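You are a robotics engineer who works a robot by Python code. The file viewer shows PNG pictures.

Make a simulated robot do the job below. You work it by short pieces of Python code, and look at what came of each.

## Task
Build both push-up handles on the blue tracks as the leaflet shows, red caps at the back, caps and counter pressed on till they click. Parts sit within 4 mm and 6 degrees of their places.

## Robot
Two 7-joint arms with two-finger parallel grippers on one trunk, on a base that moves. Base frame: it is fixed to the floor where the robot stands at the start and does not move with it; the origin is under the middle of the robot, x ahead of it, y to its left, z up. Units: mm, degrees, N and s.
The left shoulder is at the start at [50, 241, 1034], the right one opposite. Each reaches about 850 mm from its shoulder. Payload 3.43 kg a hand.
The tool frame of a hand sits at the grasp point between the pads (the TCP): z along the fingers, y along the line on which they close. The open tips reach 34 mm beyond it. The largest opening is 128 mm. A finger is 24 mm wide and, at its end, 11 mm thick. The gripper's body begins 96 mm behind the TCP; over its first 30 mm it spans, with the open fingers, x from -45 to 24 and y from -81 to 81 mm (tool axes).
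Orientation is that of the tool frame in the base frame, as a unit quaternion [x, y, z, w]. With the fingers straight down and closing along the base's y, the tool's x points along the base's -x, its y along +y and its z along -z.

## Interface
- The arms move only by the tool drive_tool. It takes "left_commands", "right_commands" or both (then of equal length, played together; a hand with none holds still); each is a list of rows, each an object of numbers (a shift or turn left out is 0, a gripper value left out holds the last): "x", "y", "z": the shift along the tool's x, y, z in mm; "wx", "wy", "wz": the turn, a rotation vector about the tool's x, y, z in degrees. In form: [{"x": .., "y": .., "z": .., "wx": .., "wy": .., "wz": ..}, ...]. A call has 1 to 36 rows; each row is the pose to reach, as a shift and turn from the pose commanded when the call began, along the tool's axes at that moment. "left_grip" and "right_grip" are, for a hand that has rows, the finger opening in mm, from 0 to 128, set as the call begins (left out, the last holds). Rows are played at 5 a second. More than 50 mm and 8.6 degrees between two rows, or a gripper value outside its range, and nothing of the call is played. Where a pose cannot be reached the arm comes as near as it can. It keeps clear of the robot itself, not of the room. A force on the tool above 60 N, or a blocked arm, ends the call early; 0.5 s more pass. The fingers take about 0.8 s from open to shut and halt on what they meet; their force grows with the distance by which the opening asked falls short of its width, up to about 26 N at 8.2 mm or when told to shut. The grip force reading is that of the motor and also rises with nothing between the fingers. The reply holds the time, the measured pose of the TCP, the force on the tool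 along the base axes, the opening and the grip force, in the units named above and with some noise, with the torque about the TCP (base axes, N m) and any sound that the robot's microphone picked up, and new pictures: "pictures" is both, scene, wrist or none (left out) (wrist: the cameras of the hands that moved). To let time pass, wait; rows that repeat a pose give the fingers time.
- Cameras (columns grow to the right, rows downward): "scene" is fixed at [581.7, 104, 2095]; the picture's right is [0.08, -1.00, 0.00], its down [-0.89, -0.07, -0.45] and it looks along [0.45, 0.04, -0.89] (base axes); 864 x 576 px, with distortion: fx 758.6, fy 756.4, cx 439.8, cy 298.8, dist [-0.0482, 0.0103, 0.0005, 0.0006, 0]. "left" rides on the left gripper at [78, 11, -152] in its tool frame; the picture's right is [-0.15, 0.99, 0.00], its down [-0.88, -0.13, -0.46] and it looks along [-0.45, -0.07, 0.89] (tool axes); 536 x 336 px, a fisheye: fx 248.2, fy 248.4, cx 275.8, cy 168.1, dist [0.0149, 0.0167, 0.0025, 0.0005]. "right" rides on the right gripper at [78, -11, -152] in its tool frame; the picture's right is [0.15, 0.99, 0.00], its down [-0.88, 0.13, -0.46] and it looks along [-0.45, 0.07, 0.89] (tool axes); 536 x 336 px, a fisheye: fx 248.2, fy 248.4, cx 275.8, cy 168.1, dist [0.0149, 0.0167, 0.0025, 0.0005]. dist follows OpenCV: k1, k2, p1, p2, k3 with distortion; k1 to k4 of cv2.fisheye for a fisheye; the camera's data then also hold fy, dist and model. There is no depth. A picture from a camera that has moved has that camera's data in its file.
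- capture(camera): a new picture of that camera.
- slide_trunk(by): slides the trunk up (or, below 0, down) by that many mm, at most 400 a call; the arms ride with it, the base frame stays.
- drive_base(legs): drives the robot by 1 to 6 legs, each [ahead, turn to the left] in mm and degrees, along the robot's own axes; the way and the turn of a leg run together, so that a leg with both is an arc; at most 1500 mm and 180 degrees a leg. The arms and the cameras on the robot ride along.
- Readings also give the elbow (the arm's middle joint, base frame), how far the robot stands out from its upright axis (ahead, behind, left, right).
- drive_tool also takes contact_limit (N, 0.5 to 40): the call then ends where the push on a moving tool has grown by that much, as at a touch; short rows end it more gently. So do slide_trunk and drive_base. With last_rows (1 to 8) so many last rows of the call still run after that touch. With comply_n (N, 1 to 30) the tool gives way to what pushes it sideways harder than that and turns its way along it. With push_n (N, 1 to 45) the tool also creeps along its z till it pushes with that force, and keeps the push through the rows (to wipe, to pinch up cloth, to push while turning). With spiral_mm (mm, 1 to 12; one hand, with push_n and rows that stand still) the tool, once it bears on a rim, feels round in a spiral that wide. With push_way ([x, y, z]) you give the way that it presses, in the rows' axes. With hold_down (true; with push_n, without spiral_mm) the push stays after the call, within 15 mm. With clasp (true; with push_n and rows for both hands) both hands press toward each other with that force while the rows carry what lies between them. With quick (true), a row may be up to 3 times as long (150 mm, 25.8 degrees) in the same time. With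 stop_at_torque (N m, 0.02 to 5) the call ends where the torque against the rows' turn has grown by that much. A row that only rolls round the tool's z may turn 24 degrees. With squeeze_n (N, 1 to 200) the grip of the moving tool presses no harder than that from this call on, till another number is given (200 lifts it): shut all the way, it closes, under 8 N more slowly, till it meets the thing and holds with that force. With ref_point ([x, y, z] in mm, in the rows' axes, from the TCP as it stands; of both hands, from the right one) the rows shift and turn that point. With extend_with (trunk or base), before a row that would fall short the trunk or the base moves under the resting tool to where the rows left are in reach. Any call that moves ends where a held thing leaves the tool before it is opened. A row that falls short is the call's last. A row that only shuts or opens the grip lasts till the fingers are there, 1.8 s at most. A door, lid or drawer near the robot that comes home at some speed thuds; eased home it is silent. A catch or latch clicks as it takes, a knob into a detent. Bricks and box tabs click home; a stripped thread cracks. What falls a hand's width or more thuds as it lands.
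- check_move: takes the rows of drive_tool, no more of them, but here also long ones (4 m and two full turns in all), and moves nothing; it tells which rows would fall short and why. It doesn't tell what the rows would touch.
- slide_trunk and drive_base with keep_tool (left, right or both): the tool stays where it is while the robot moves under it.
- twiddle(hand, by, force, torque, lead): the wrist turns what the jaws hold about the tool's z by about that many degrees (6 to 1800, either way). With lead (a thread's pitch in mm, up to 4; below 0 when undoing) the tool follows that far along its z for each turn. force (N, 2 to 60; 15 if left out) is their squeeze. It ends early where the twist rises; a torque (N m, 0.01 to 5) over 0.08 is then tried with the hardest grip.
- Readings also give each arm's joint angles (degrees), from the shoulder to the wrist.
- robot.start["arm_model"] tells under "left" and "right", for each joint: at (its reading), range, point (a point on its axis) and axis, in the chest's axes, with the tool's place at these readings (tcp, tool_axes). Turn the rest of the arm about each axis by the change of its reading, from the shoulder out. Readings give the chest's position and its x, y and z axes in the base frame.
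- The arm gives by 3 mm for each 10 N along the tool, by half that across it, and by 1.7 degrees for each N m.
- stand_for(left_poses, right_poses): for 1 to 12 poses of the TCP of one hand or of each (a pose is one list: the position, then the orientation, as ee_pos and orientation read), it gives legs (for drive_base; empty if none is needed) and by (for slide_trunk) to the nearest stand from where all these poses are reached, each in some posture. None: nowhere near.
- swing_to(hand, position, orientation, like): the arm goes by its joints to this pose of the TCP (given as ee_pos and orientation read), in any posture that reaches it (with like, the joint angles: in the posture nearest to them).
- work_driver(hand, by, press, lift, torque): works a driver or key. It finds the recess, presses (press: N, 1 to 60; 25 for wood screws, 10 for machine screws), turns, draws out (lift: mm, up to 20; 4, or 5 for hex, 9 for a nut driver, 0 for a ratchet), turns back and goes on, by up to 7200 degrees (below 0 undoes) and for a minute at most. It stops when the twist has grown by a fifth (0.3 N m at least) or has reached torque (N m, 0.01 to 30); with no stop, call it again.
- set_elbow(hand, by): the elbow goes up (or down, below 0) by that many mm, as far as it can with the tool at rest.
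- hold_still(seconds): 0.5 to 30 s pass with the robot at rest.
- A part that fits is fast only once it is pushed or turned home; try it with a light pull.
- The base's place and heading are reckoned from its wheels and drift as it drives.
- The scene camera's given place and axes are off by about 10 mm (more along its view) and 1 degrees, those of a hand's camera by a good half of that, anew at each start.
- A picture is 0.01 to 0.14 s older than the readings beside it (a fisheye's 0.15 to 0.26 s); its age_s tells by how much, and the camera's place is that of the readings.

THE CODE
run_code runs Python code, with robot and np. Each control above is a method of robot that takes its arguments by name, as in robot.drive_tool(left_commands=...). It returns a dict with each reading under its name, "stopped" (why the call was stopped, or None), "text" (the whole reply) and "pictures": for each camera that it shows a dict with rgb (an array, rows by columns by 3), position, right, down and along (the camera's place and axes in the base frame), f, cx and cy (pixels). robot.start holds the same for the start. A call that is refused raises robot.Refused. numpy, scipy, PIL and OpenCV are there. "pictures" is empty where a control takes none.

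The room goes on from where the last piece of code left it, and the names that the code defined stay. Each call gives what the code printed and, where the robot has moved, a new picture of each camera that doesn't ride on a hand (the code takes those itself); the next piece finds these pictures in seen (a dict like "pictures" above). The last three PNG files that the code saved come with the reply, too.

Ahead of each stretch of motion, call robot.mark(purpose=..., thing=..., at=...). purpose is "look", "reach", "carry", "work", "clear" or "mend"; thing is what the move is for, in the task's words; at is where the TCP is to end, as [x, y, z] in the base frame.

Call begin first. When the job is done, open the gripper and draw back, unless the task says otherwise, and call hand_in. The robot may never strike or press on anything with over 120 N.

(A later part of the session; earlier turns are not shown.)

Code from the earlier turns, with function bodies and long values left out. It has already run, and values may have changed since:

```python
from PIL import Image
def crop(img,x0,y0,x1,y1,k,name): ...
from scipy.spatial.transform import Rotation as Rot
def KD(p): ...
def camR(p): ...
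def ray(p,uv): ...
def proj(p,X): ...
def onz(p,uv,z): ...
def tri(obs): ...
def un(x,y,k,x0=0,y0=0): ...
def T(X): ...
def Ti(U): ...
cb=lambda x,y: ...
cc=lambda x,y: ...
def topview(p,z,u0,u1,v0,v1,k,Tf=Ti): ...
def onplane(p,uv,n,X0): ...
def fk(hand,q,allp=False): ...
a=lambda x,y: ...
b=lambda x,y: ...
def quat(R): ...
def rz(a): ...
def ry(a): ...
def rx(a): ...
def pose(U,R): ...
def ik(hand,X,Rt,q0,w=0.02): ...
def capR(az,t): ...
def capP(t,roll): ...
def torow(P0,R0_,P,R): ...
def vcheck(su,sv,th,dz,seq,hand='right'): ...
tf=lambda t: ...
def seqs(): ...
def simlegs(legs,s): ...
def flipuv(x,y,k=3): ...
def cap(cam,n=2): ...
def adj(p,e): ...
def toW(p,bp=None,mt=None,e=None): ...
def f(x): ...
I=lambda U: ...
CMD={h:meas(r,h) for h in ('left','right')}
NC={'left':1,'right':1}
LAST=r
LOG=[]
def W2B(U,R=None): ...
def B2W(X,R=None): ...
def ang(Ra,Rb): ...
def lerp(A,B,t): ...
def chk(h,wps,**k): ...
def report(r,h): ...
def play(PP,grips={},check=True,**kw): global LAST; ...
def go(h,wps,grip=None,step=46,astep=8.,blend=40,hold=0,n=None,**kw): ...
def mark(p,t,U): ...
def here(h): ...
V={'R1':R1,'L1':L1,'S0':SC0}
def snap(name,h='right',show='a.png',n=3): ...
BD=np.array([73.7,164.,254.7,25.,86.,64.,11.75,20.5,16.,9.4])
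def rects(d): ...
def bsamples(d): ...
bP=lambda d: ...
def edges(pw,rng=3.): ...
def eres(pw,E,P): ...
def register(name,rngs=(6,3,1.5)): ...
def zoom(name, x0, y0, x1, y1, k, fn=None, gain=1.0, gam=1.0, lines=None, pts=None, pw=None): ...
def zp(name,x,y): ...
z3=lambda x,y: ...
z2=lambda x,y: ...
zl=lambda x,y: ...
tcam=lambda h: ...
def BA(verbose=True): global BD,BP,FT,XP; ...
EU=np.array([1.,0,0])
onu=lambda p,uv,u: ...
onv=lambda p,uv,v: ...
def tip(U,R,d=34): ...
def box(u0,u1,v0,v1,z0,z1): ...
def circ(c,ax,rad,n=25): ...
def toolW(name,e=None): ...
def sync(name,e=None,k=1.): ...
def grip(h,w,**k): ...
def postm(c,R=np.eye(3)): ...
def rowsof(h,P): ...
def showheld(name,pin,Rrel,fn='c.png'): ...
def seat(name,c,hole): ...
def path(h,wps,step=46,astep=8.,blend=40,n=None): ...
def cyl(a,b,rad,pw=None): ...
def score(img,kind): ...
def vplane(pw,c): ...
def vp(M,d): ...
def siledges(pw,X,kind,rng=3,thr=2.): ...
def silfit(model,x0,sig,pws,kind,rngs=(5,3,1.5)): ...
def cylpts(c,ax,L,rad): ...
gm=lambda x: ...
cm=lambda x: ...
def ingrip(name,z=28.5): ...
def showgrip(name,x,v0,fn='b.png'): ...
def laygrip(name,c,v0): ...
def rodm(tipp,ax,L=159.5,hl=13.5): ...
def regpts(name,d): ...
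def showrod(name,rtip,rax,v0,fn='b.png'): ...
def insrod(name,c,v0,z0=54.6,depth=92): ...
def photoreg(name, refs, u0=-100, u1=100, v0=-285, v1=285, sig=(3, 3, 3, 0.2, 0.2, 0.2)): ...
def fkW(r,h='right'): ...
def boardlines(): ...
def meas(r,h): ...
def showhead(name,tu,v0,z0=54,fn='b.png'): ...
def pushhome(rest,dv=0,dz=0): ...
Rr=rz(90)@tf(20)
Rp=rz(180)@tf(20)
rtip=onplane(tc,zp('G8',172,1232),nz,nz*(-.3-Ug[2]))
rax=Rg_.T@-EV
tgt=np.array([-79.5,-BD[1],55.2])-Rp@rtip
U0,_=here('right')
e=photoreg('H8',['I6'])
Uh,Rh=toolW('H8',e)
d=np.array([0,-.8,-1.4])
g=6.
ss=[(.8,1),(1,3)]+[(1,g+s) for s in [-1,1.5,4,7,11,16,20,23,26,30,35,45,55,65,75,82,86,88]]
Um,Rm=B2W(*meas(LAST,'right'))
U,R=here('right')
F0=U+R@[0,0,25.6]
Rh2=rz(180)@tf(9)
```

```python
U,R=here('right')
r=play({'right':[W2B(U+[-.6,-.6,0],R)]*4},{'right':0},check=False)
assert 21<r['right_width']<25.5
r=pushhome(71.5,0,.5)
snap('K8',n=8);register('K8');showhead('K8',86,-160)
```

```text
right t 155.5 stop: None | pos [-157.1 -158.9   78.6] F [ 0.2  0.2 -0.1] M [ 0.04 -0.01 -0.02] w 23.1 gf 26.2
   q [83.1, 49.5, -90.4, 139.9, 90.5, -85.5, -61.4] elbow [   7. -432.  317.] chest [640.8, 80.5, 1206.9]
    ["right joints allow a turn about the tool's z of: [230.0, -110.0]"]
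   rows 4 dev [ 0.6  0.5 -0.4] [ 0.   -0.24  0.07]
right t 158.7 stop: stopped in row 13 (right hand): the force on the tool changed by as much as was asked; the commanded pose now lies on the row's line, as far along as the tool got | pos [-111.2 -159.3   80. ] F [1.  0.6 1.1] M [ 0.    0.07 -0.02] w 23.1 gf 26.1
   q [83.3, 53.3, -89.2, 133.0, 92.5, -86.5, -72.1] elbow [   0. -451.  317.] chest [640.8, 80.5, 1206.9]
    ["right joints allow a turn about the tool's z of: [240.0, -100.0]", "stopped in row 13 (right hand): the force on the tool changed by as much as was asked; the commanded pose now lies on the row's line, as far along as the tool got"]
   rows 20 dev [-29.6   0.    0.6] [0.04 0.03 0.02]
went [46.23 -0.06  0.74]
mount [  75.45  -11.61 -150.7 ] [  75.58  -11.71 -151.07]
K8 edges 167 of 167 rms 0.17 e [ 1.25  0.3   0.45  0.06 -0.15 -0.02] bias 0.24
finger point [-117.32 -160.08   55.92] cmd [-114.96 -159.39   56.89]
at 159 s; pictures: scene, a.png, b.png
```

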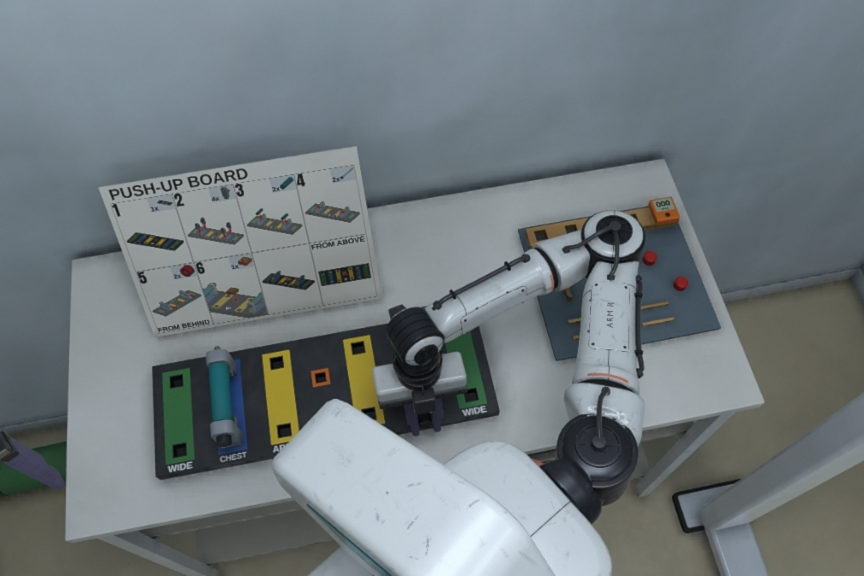

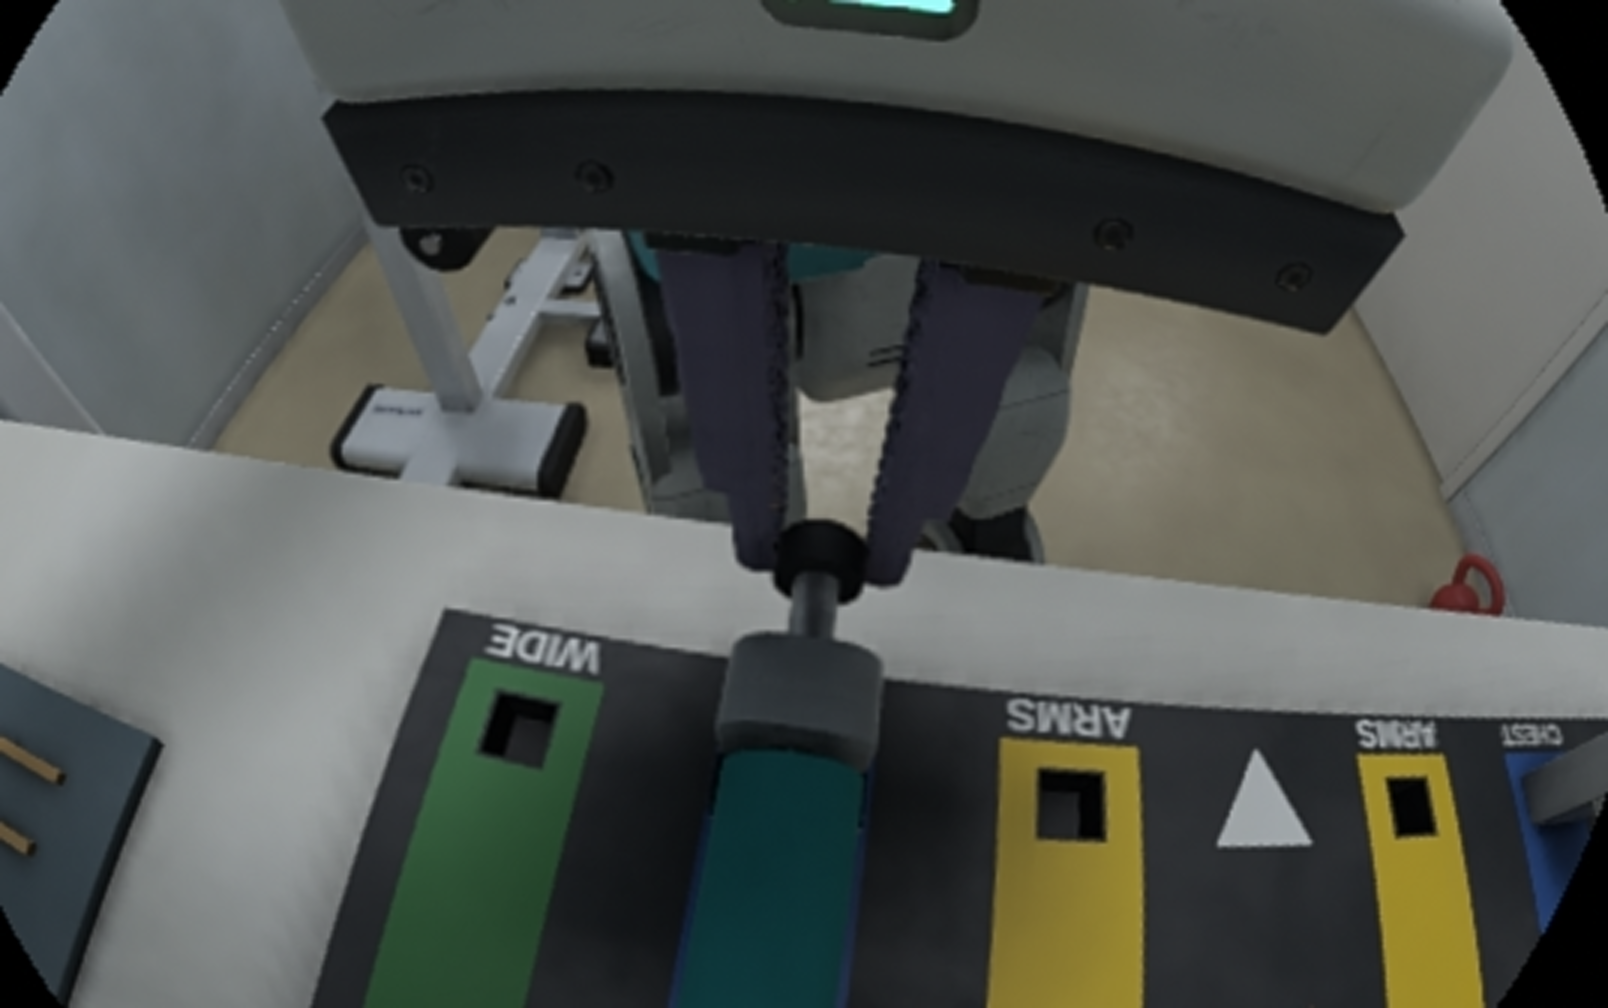

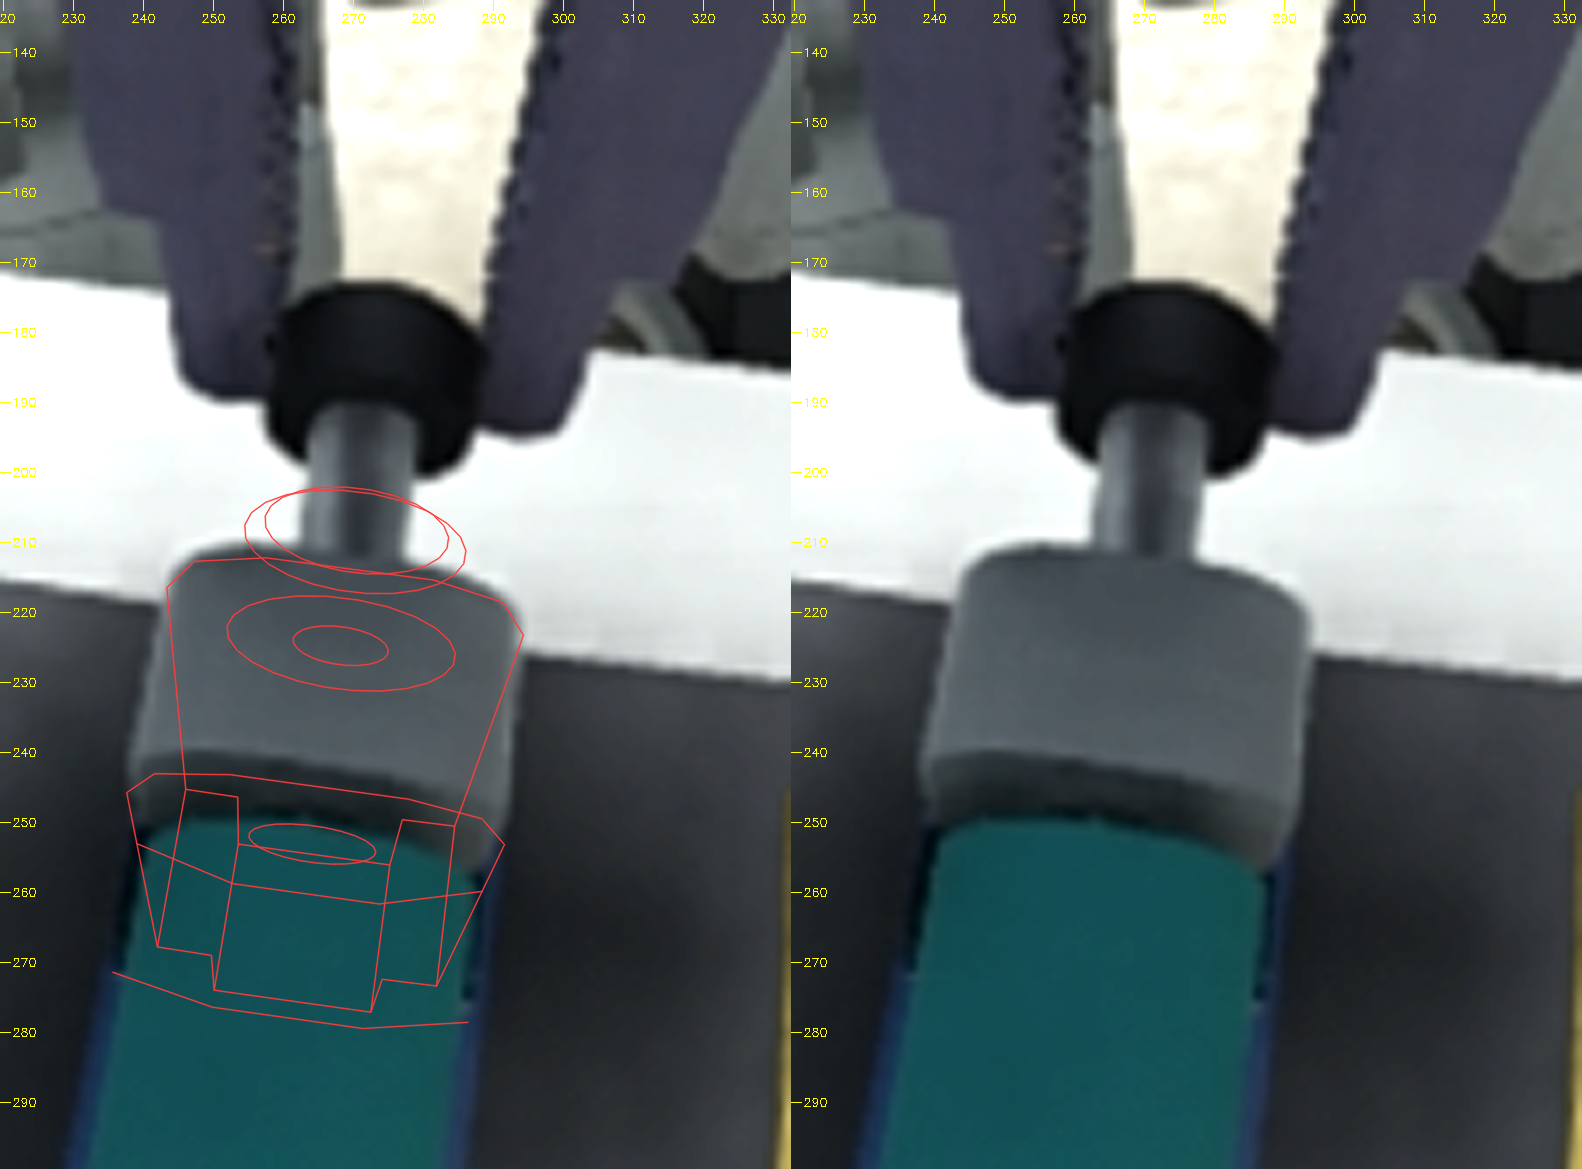

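```python
snap('L3','left',None,12);register('L3')
snap('S3','scene',None,10);V['S3']['e']=V['S1']['e'];register('S3',(3,1.5));print(V['S1']['efree'])
HM=postm([BD[5],-160,54.7])+postm([-BD[5],-160,54.7],rz(180))+cyl([-50,-160,53],[50,-160,53],16)
wl=toW(V['L3'],e=V['L3']['efree'])
A=zoom('L3',1300,540,1480,780,12,gain=1.5,lines=HM,pw=wl);B=zoom('L3',1300,540,1480,780,12,gain=1.5);Image.fromarray(np.hstack([A,B])).save('a.png')
wk=toW(V['K8'],e=V['K8']['efree'])
HM2=HM+[circ([u,-160,53],EU,16) for u in (-25,0)]
A=zoom('K8',600,600,940,1008,7,gain=1.7,lines=HM2,pw=wk);B=zoom('I8',600,600,940,1008,7,gain=1.7,lines=HM2,pw=toW(V['I8'],e=V['I8']['efree']));Image.fromarray(np.hstack([A,B])).save('b.png')
```

```text
mount [  77.77   11.55 -153.08] [  76.61   12.37 -152.6 ]
L3 edges 338 of 344 rms 0.16 e [ 0.25 -0.07  0.28 -0.09 -0.04  0.15] bias 0.16
S3 edges 343 of 343 rms 0.12 e [-0.16 -5.28  0.85 -0.23 -0.   -0.02] bias 0.2
[-0.45 -3.47  0.45 -0.15  0.01 -0.01]
at 159 s; pictures: a.png, b.png
```

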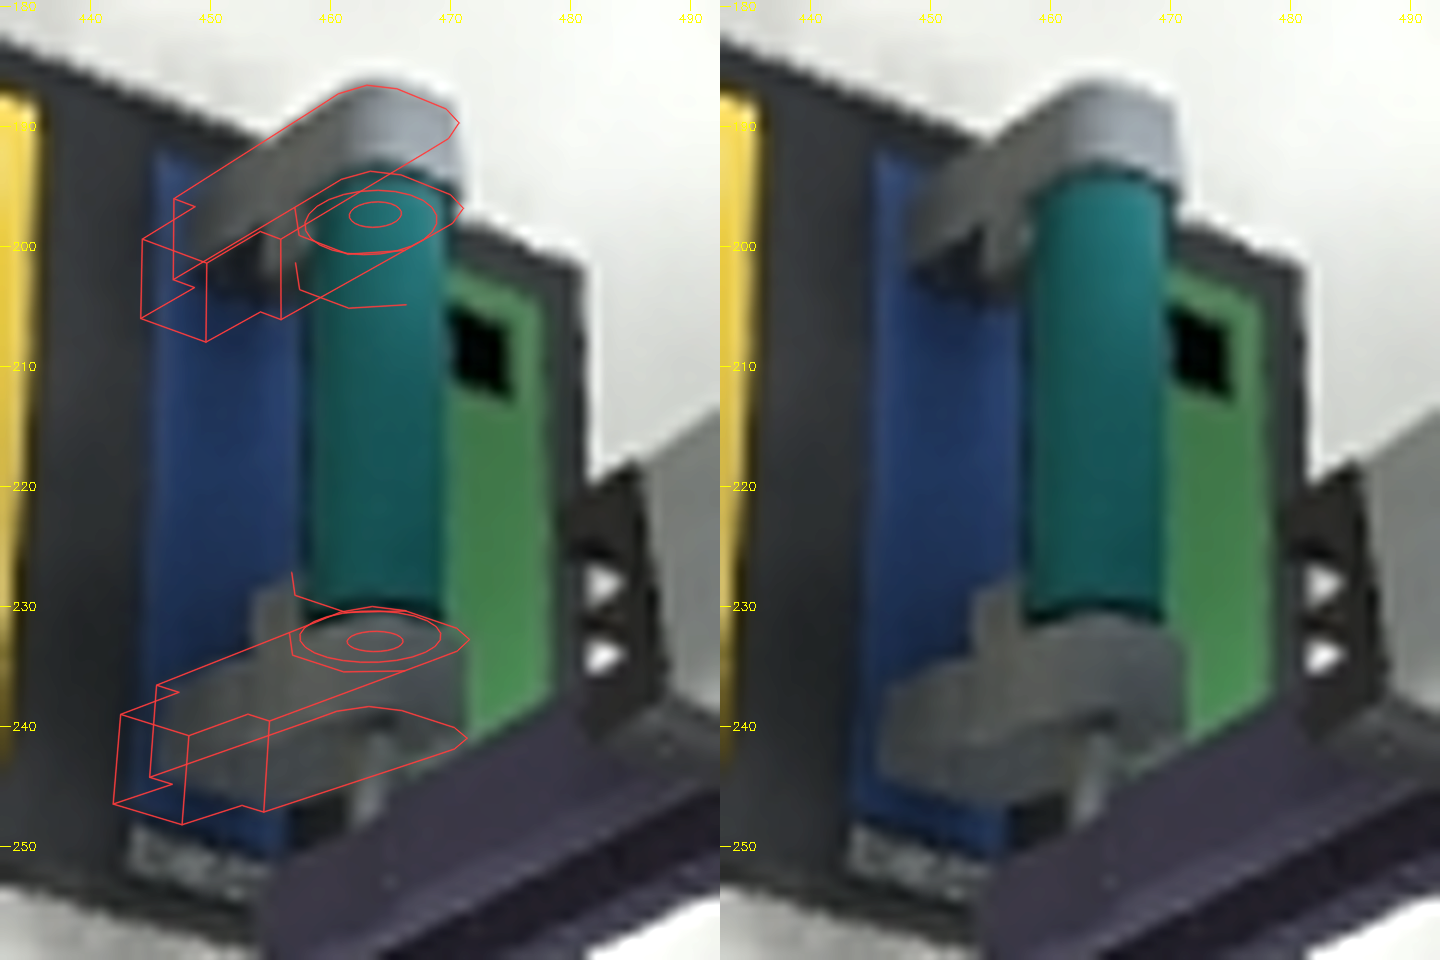

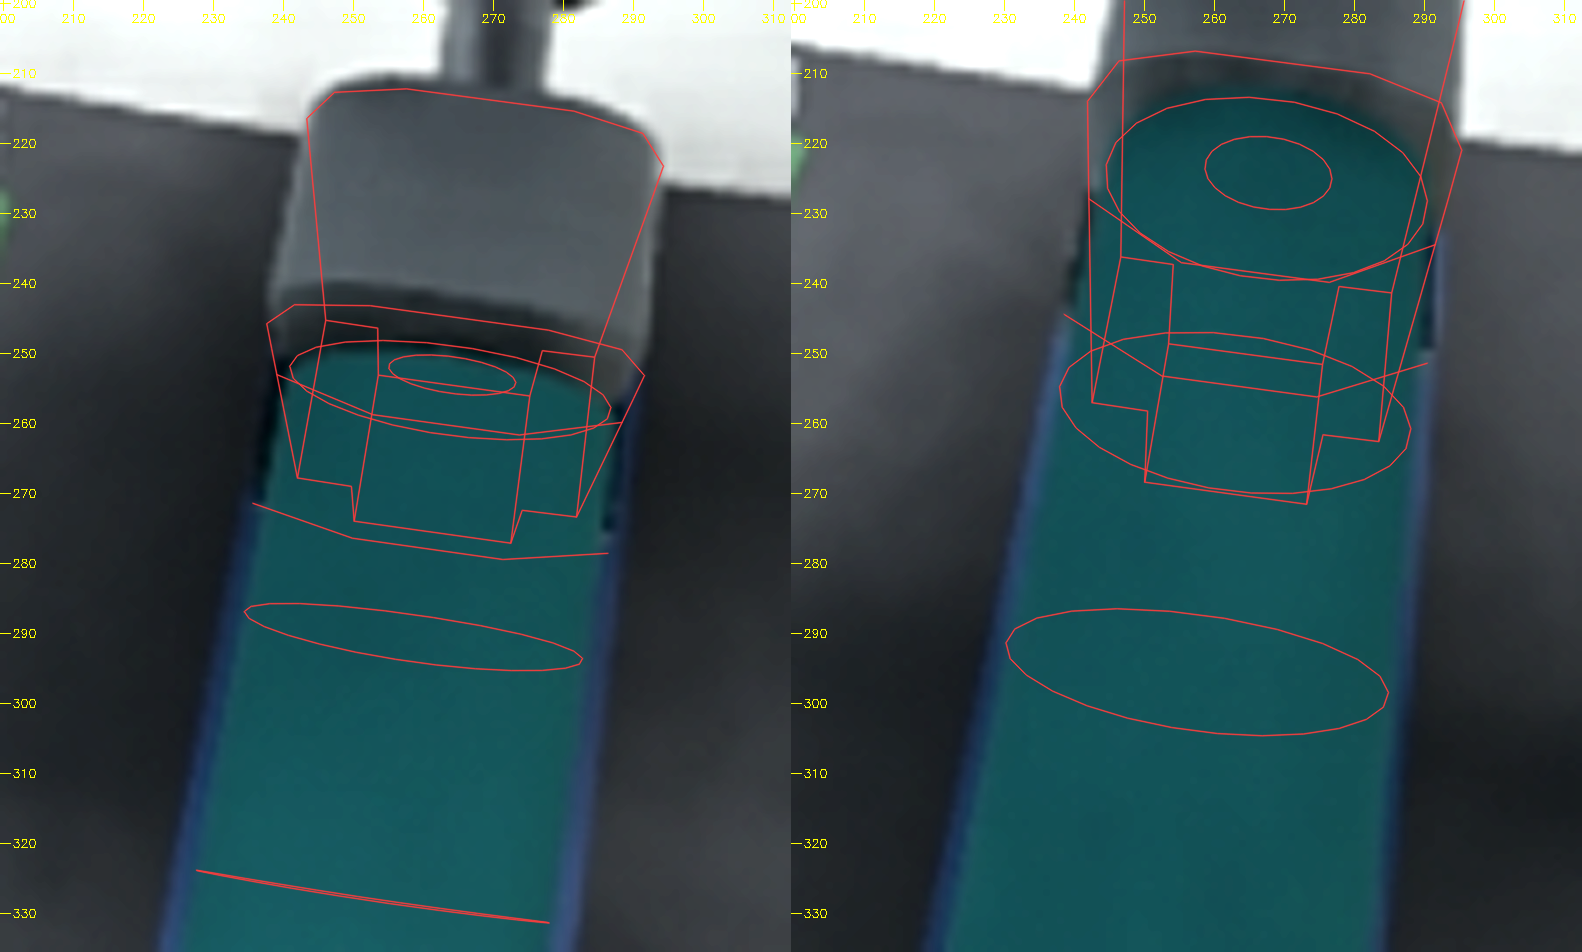

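```python
U,R=here('right');pv=np.array([-62,U[1],54.5])
def pz(a,s): Q=ry(a);return W2B(pv+Q@(U-pv)+[s,0,.3*a],Q@R)
mark('mend','rod',U+[26,0,1.5])
r=play({'right':[pz(.6,0),pz(1.2,1)]+[pz(1.2,s) for s in (3,6,9,12.5,16,19,22,24,26,28,30,31.5)]},contact_limit=5)
print('went',here('right')[0]-U)
snap('K8b',n=8);register('K8b');showhead('K8b',86,-160)
snap('L4','left',None,12);register('L4')
A=zoom('L4',1300,520,1480,780,12,gain=1.5,lines=HM+rodm([86,-160,54],EU),pw=toW(V['L4'],e=V['L4']['efree']));B=zoom('L4',1300,520,1480,780,12,gain=1.5);Image.fromarray(np.hstack([A,B])).save('c.png')
```

```text
right t 162.2 stop: stopped in row 14 (right hand): the force on the tool changed by as much as was asked; the commanded pose now lies on the row's line, as far along as the tool got | pos [ -82.7 -160.2   80.8] F [-1.   0.7 -1. ] M [-0.01  0.01  0.  ] w 23.1 gf 26.2
   q [83.0, 54.8, -88.2, 127.1, 94.9, -87.4, -79.6] elbow [  -2. -459.  319.] chest [640.6, 80.5, 1206.8]
    ["right joints allow a turn about the tool's z of: [250.0, -90.0]", "stopped in row 14 (right hand): the force on the tool changed by as much as was asked; the commanded pose now lies on the row's line, as far along as the tool got"]
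   rows 14 dev [-3.4 -0.8 -0.2] [-0.12  0.35  0.12]
went [28.83 -0.93  1.51]
mount [  75.86  -11.69 -151.38] [  75.74  -11.8  -151.03]
K8b edges 220 of 220 rms 0.16 e [ 0.56  0.59  0.7  -0.01 -0.12 -0.04] bias 0.22
finger point [ -89.43 -160.21   57.5 ] cmd [ -86.74 -160.37   58.51]
mount [  77.85   11.54 -153.12] [  76.89   12.51 -152.6 ]
L4 edges 329 of 335 rms 0.15 e [ 0.01  1.    0.66 -0.01 -0.03  0.16] bias 0.16
at 162 s; pictures: scene, a.png, b.png, c.png
```

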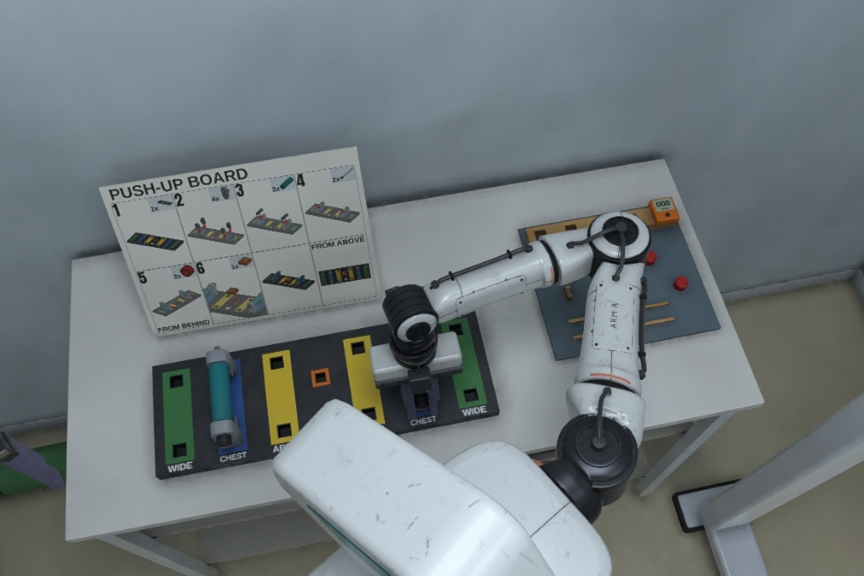

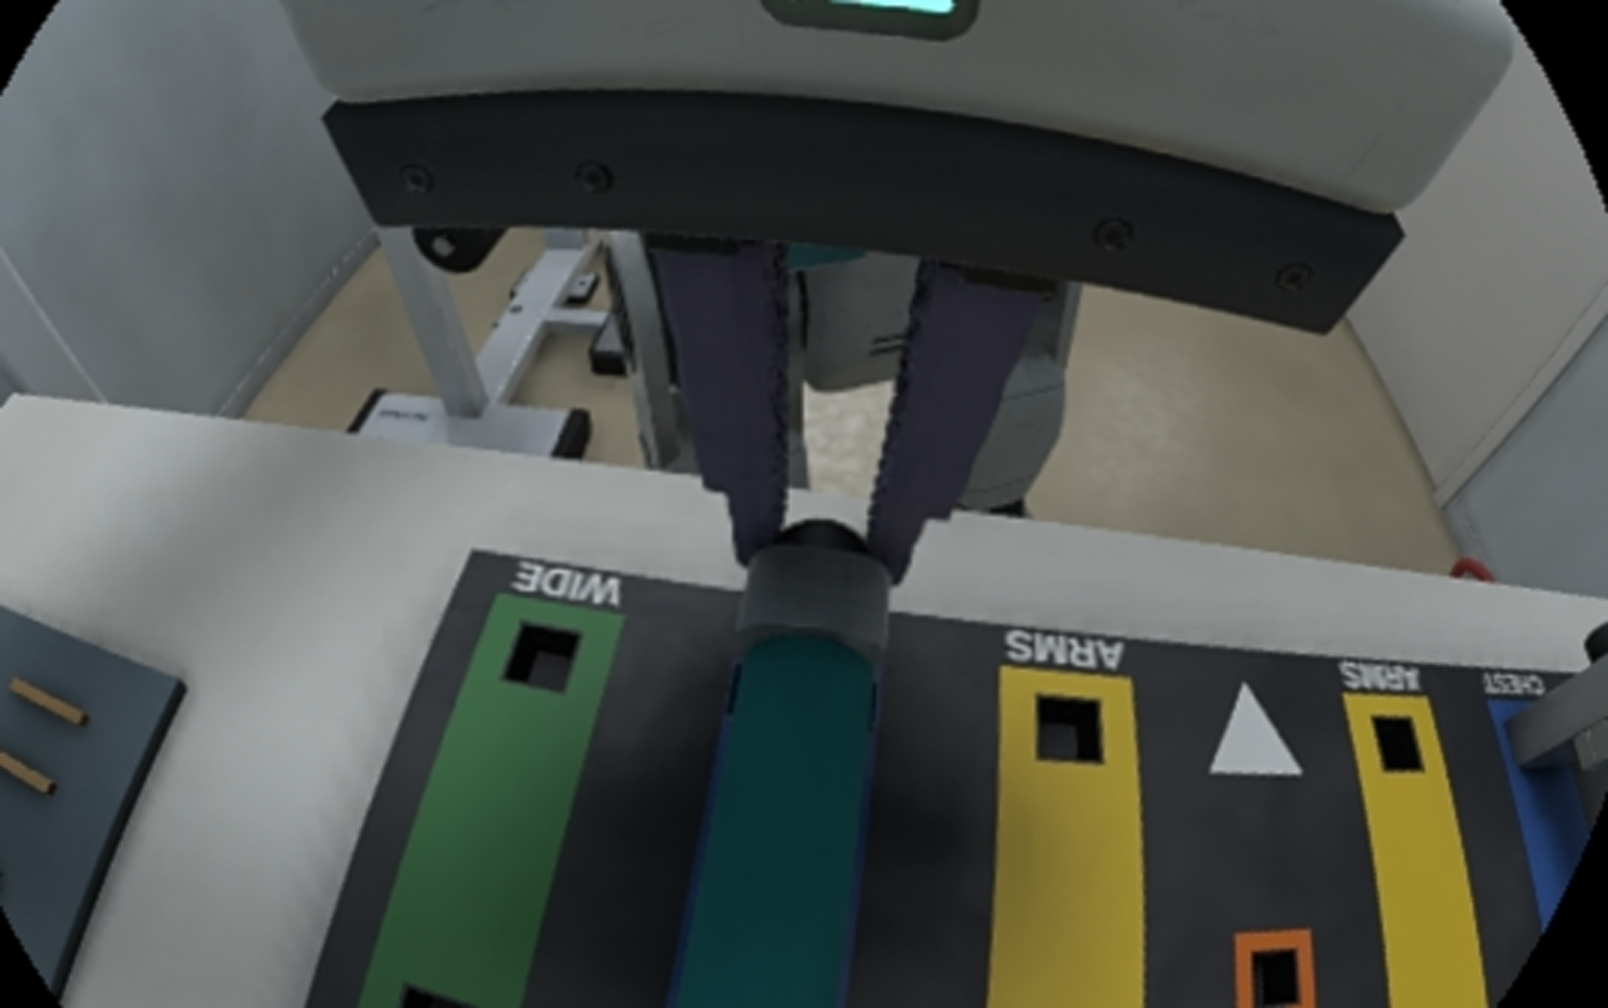

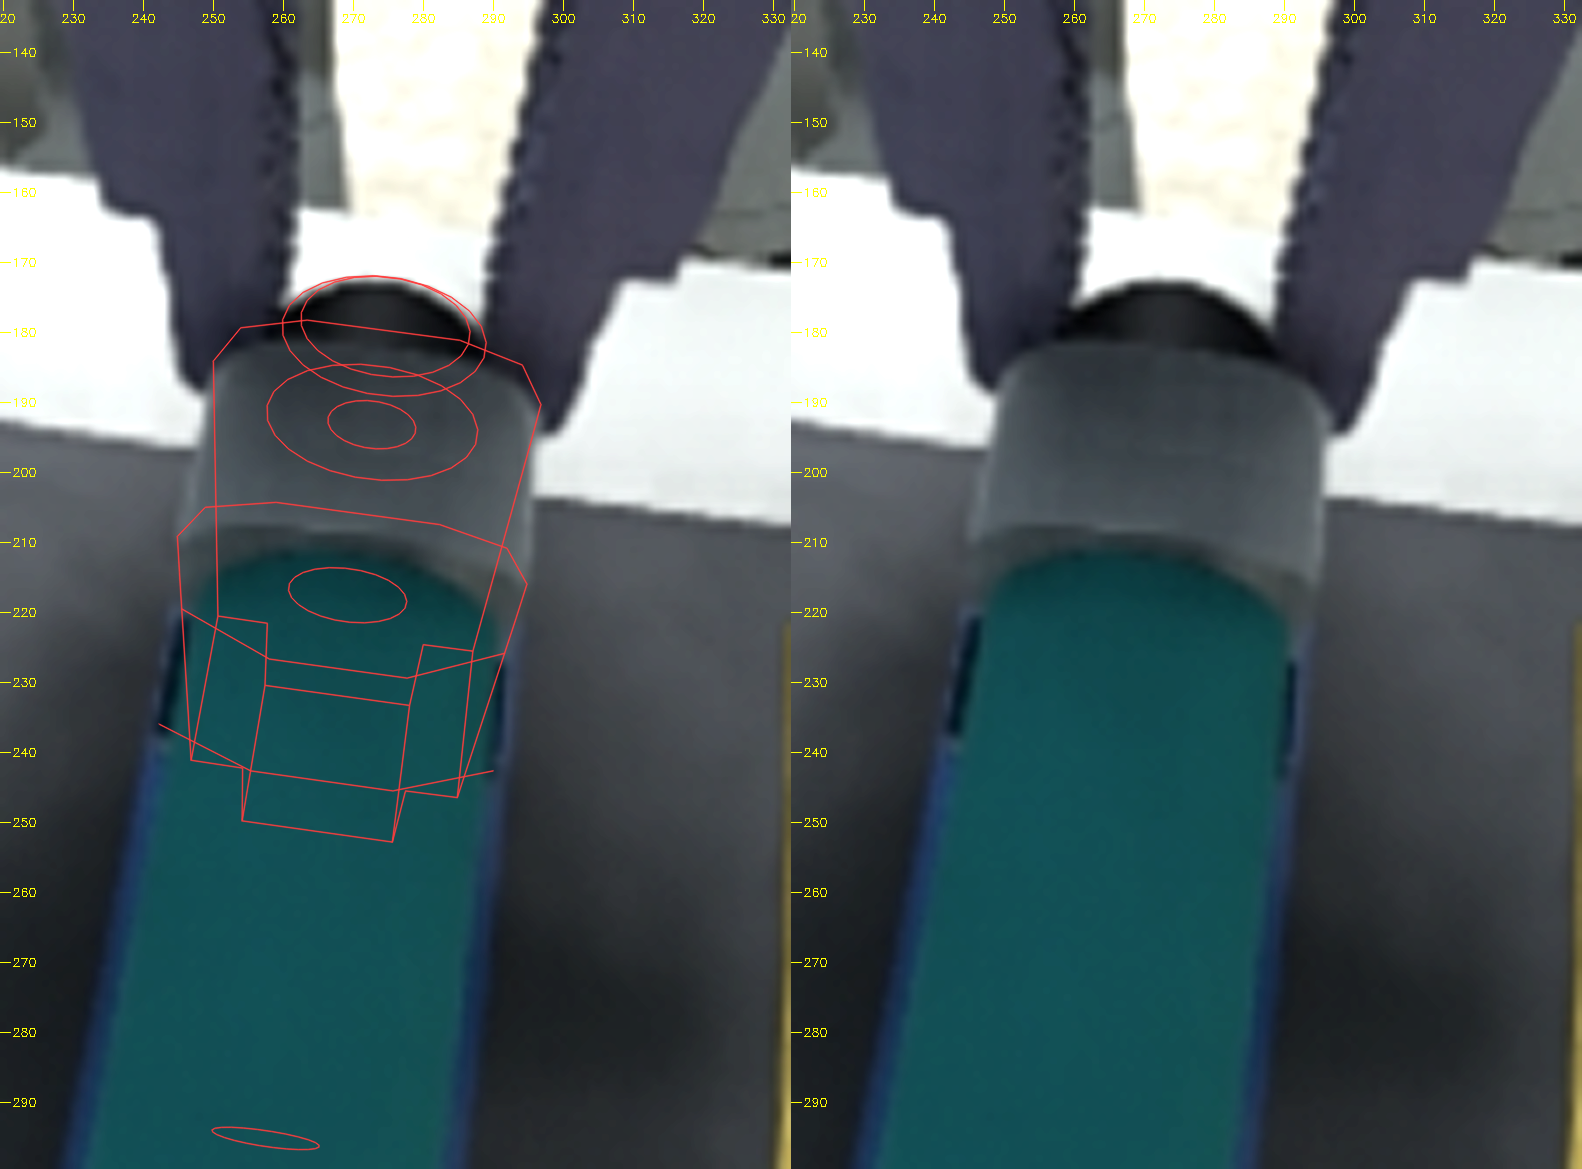

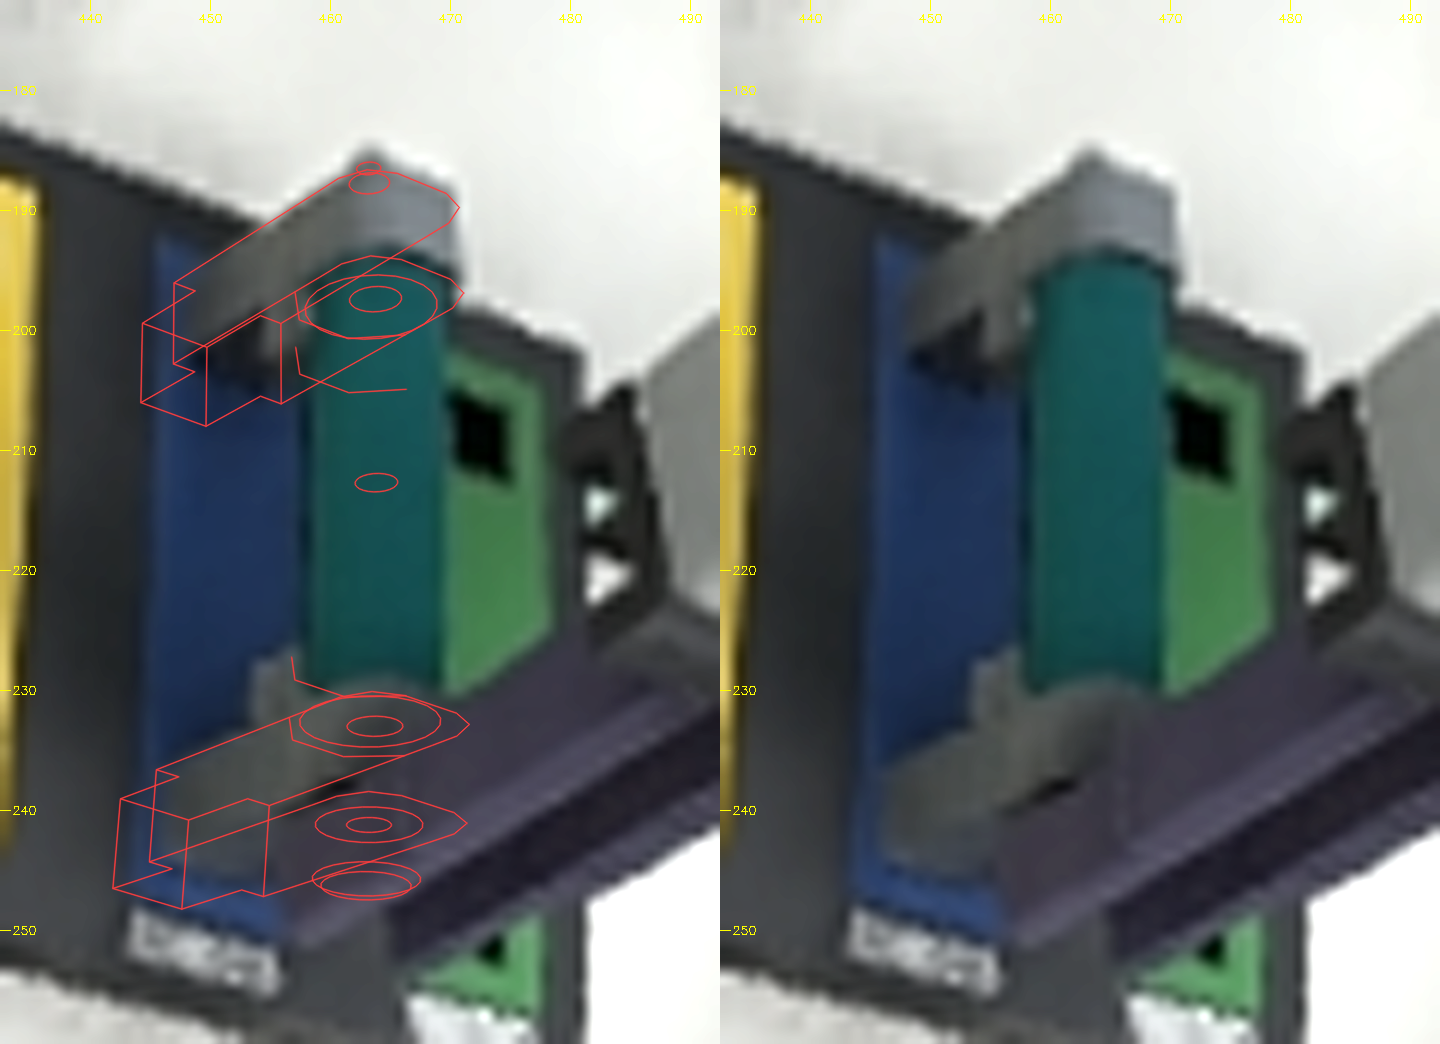

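```python
W_={k:toW(V[k],e=V[k].get('efree') if k[0] in 'HIJK' else None) for k in V}
print('leaf BR',tri([(W_['H3'],flipuv(1044,597)),(W_['I3'],flipuv(1074,566)),(W_['H4'],flipuv(1281,651)),(W_['R3'],flipuv(186,730)),(W_['R2'],flipuv(734,618))]))
print('leaf TR',tri([(W_['R3'],flipuv(155,139)),(W_['S0'],un(713,292,2)),(W_['L1'],flipuv(1455,257))]))
print('leaf TL',tri([(W_['R2'],flipuv(298,79)),(W_['S0'],un(198,375,2)),(W_['H1'],flipuv(1543,101))]))
snap('S4','scene',None,8);V['S4']['e']=V['S1']['e']
def handlines(U,R):
    L=box(-45,24,-81,81,-126,-96)+box(-12,12,-20,20,-96,34)+[circ([0,0,-181],[0,0,1],45),circ([0,0,-236],[0,0,1],55)]+[[(78,-11,-152),(89,-1.6,-158.8)]]+[circ([78,-11,-152],a_,20) for a_ in np.eye(3)]
    return [np.array(l,float)@R.T+U for l in L]
Uk,Rk=fkW(LAST);U7,R7=fkW([r_ for r_ in LOG if r_['clock']==121.7][0])
zoom('L4',1200,480,1608,950,7,'a.png',gain=1.4,lines=handlines(Uk,Rk))
zoom('L2',900,380,1400,850,7,'b.png',gain=1.4,lines=handlines(U7,R7));
```

```text
leaf BR (array([ 163.45, -130.99,  -22.59]), [0.24, 0.65, 0.66, 0.2, 0.2])
leaf TR (array([ 312.1 , -131.64,  238.73]), [0.89, 0.34, 0.56])
leaf TL (array([315.94, 287.27, 239.09]), [0.39, 0.13, 0.74])
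at 162 s; pictures: a.png, b.png
```

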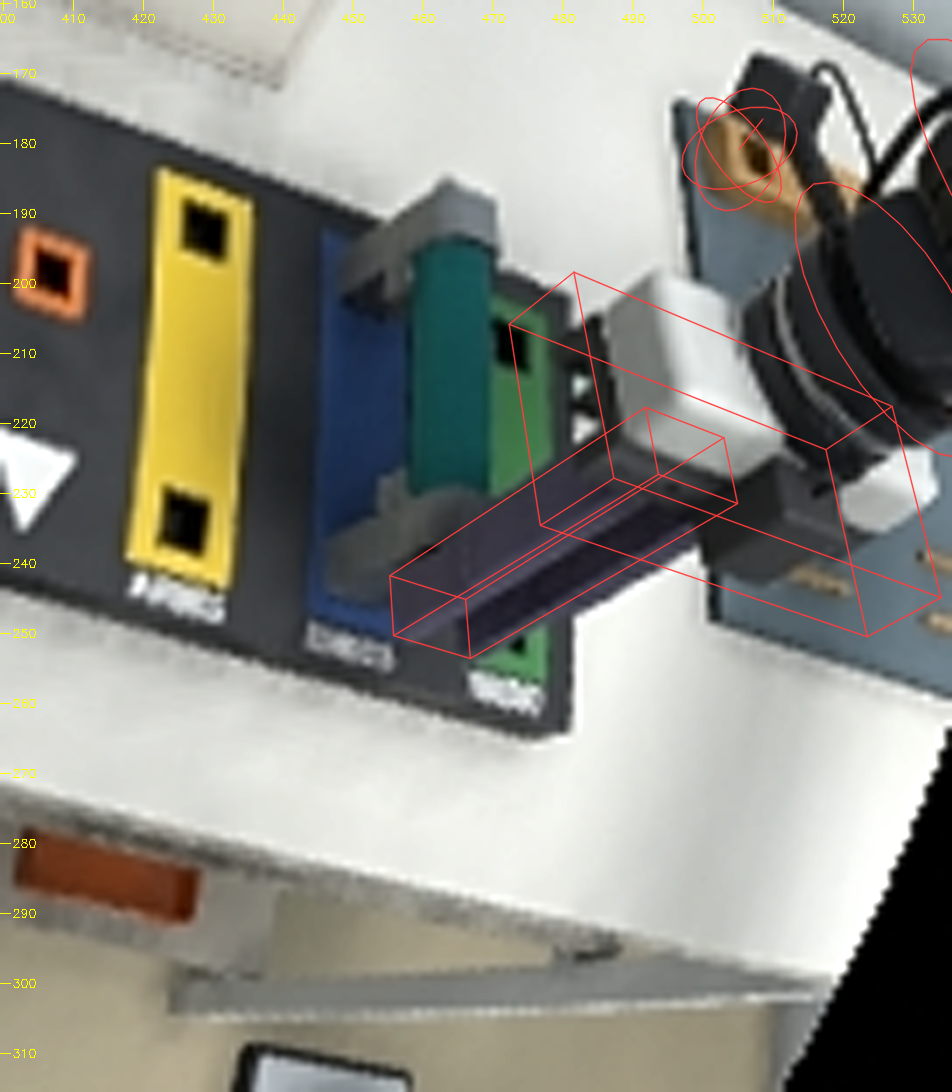

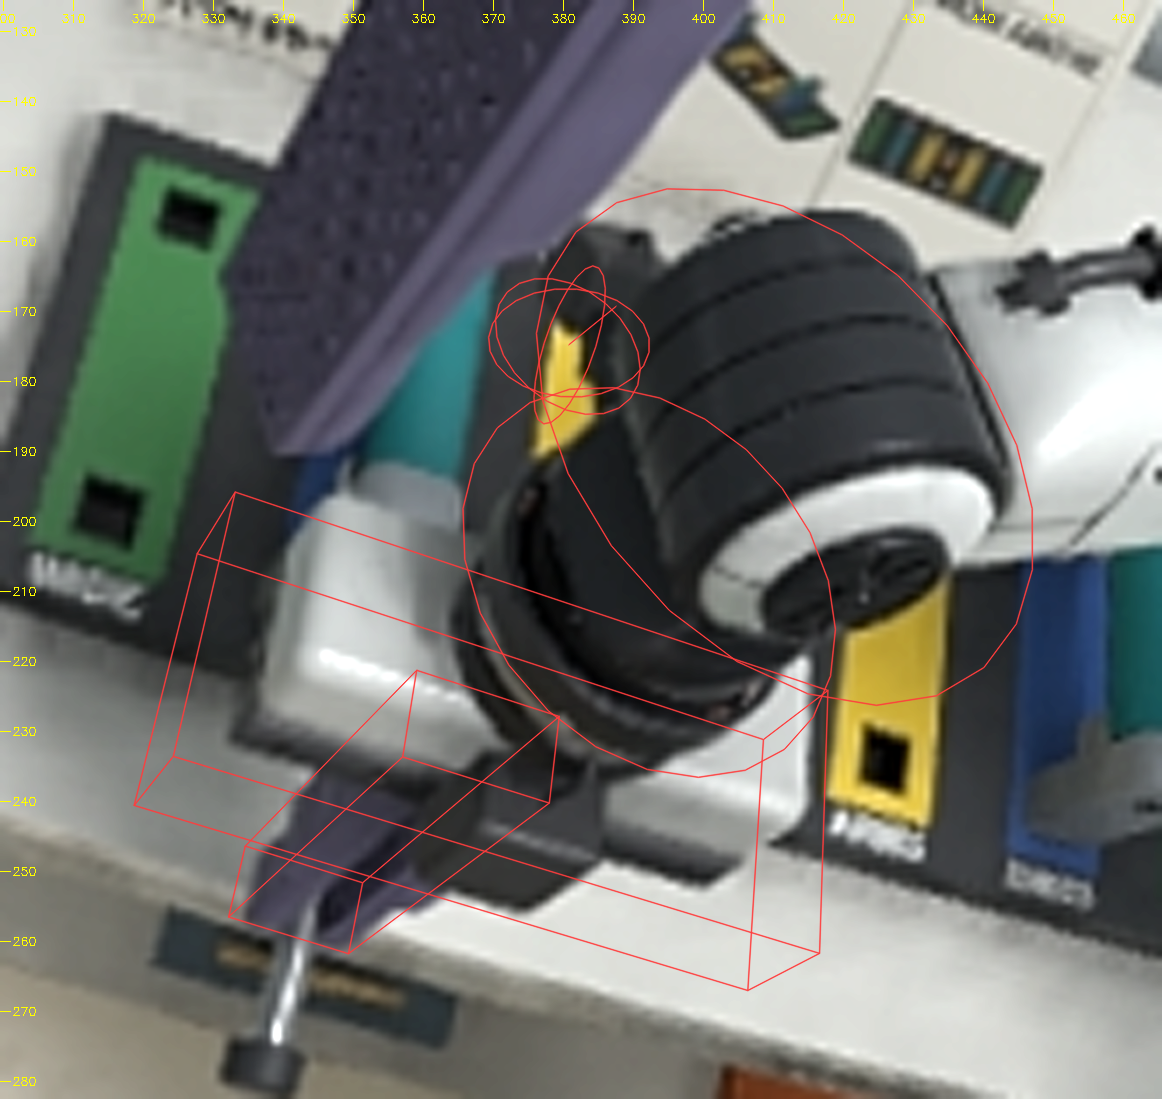

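```python
def intool(pw,U,R):
    q=dict(pw);q['position']=R.T@(pw['position']-U)
    for k in ('right','down','along'): q[k]=R.T@pw[k]
    return q
t2=intool(toW(V['L2']),U7,R7);t4=intool(toW(V['L4']),Uk,Rk)
print(tri([(t2,zp('L2',390,865)),(t4,zp('L4',712,565))]),tri([(t2,zp('L2',522,911)),(t4,zp('L4',752,588))]))
for y in (12,15,18,21): print(y,onv(t2,zp('L2',390,865),-y),onv(t2,zp('L2',522,911),y),onv(t2,zp('L2',480,825),-y),onv(t2,zp('L2',601,868),y),onv(t4,zp('L4',752,588),y))
print('housing',[onv(t4,zp('L4',*a_),y) for a_,y in [((755,55),-16),((725,110),-16),((830,92),12),((825,62),0)]])
ln_=np.array([-(238.9+22.6),0,314-164.5]);ln_/=np.linalg.norm(ln_);lp=np.array([165,0,-22.6])
tc=tcam('right');Rc=camR(tc)
HP=np.array([tc['position']+Rc@[a,b,c_] for a in(-16,16) for b in(-16,16) for c_ in(0,-26)]);print(HP.max(0),HP.min(0))
SH=B2W(np.array(LAST['chest axes']).T@[50,-241,0]+LAST['chest position']);print(SH)
for t in (12,15,18,22):
    for roll in (0,20,30,40):
        Uc,Rc_=tip([106,160,54],capP(t,roll),26);print(t,roll,'leaflet',((HP@Rc_.T+Uc-lp)@ln_).min().round(),'wrist',((Uc-236*Rc_[:,2]-lp)@ln_-55).round(),'reach',np.linalg.norm(Uc-236*Rc_[:,2]-SH).round())
```

```text
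(array([ -50.13,  -24.23, -113.57]), [1.25, 0.96]) (array([-43.18,  15.64, -98.63]), [0.32, 0.25])
12 [-31.76 -12.   -78.37] [ -46.23   12.   -106.44] [ -41.22  -12.   -131.23] [ -48.94   12.   -143.71] [ -45.71   12.   -101.09]
15 [-35.66 -15.   -86.77] [-43.19  15.   -99.84] [ -44.91  -15.   -138.46] [ -45.95   15.   -137.82] [-44.08  15.   -99.03]
18 [-39.56 -18.   -95.17] [-40.16  18.   -93.24] [ -48.61  -18.   -145.68] [ -42.97   18.   -131.92] [-42.46  18.   -96.96]
21 [ -43.47  -21.   -103.57] [-37.12  21.   -86.64] [ -52.3   -21.   -152.91] [ -39.98   21.   -126.03] [-40.84  21.   -94.89]
housing [array([  98.72,  -16.  , -172.73]), array([  90.  ,  -16.  , -154.69]), array([  89.76,   12.  , -178.83]), array([  90.39,    0.  , -187.44])]
[ 117.28   16.26 -151.24] [  72.64  -21.34 -189.37]
[-287.87 -338.26  341.16]
12 0 leaflet 39.0 wrist 114.0 reach 671.0
12 20 leaflet 32.0 wrist 106.0 reach 610.0
12 30 leaflet 25.0 wrist 97.0 reach 585.0
12 40 leaflet 15.0 wrist 84.0 reach 566.0
15 0 leaflet 27.0 wrist 101.0 reach 680.0
15 20 leaflet 20.0 wrist 93.0 reach 621.0
15 30 leaflet 13.0 wrist 84.0 reach 597.0
15 40 leaflet 5.0 wrist 72.0 reach 578.0
18 0 leaflet 15.0 wrist 88.0 reach 689.0
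18 20 leaflet 9.0 wrist 80.0 reach 632.0
18 30 leaflet 2.0 wrist 71.0 reach 608.0
18 40 leaflet -6.0 wrist 59.0 reach 591.0
22 0 leaflet 0.0 wrist 70.0 reach 702.0
22 20 leaflet -6.0 wrist 62.0 reach 646.0
22 30 leaflet -12.0 wrist 53.0 reach 624.0
22 40 leaflet -20.0 wrist 41.0 reach 608.0
at 162 s; pictures: none, as the robot has not moved
```

```python
def simq(h,P,q0=None):
    q=np.array(LAST[h+'_joint angles'] if q0 is None else q0,float);C=np.array(LAST['chest axes']).T;cp=np.array(LAST['chest position']);out=[];prev=None
    for p in P:
        for t in (.34,.67,1):
            pp=p if prev is None else lerp(prev,p,t)
            X=C.T@(pp[0]-cp);Rt=C.T@pp[1]
            for it in range(3):
                x,r_,Pj,A=fk(h,q,True);J=np.r_[np.cross(A,x-Pj).T/300,A.T]
                e=np.r_[(X-x)/300,Rot.from_matrix(Rt@r_.T).as_rotvec()];q=q+np.degrees(J.T@np.linalg.solve(J@J.T+1e-4*np.eye(6),e))
        prev=p;out.append(np.r_[q,B2W(C@Pj[3]+cp)])
    return np.array(out)
ZTR=-18.7
U,R=here('right')
def capgrasp(c,az,t,hc,zc=26): return tip([c[0],c[1],ZTR+hc],capR(az,t),zc)
C1=[139.5,-635.9];C2=[75.7,-675.3]
for az in (-15,-30):
    g=capgrasp(C1,az,22,16.5);pre=(g[0]-g[1][:,2]*30+[0,0,22],g[1])
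    w=[(U+[-4,0,60],R),(pre[0]+[0,40,70],capR(az,35)),pre]
    pl=tip([108,-160,54],capP(22,20),26)
    w2=[g,(g[0]+[0,10,90],capR(az,30)),(pl[0]+[0,-40,50],pl[1]),pl]
    Q=simq('right',path('right',w+w2));print(az,chk('right',w+w2));print(Q[::3].round());print(np.abs(np.diff(Q[:,:7],axis=0)).max(0))
```

```text
-15 right hand would fall short: row 2, 3, 4, 5 (row 2: joint 4 at its end (1 is at the shoulder); short by 316.0 mm and 46.0 degrees; another posture of the arm reaches the last pose; with extend_with the robot looks for a place from which the rows are in reach)
[[  85.   55.  -87.  128.   98.  -89.  -79.   -2. -458.  326.]
 [  91.   73.  -84.  140.   93.  -96.  -82.  -53. -542.  346.]
 [  88.  104.  -88.  149.   68.  -89.  -99. -192. -634.  344.]
 [  86.  129. -101.  144.   41.  -61. -111. -326. -646.  351.]
 [ 105.  143. -127.  125.    1.  -33. -106. -392. -621.  266.]
 [  99.  135. -121.  121.   11.  -33. -106. -357. -638.  297.]
 [  77.  121.  -93.  127.   55.  -49. -120. -276. -647.  371.]
 [  78.  101.  -80.  118.   84.  -71. -129. -175. -627.  353.]
 [  80.   78.  -77.   99.  102.  -86. -132.  -73. -562.  331.]
 [  78.   58.  -78.   78.  113.  -91. -136.  -10. -473.  308.]
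 [  76.   54.  -79.   76.  112.  -88. -136.   -4. -457.  297.]]
[14.85 10.78 13.06  9.78 18.28 10.08  6.62]
-30 right hand would fall short: row 2, 3, 4, 5 (row 2: joint 4 at its end (1 is at the shoulder); short by 286.0 mm and 46.0 degrees; another posture of the arm reaches the last pose; with extend_with the robot looks for a place from which the rows are in reach)
[[  85.   55.  -87.  128.   98.  -89.  -79.   -2. -458.  326.]
 [  92.   72.  -85.  139.   93.  -98.  -78.  -48. -536.  346.]
 [  88.   98.  -89.  148.   66.  -95.  -88. -161. -622.  342.]
 [  82.  119. -100.  143.   34.  -75.  -91. -268. -648.  355.]
 [  87.  119. -131.  126.  -15.  -63.  -62. -275. -649.  334.]
 [  82.  121. -111.  127.   11.  -57.  -81. -284. -649.  355.]
 [  78.  113.  -91.  128.   52.  -64. -106. -236. -644.  362.]
 [  82.   96.  -82.  117.   81.  -77. -119. -152. -618.  346.]
 [  83.   77.  -80.   98.  102.  -87. -128.  -68. -557.  334.]
 [  80.   58.  -81.   78.  114.  -91. -136.  -10. -474.  312.]
 [  78.   54.  -82.   76.  113.  -87. -136.   -4. -458.  302.]]
[ 5.26  8.97 16.69 10.05 20.29  7.38 15.25]
at 162 s; pictures: scene
```

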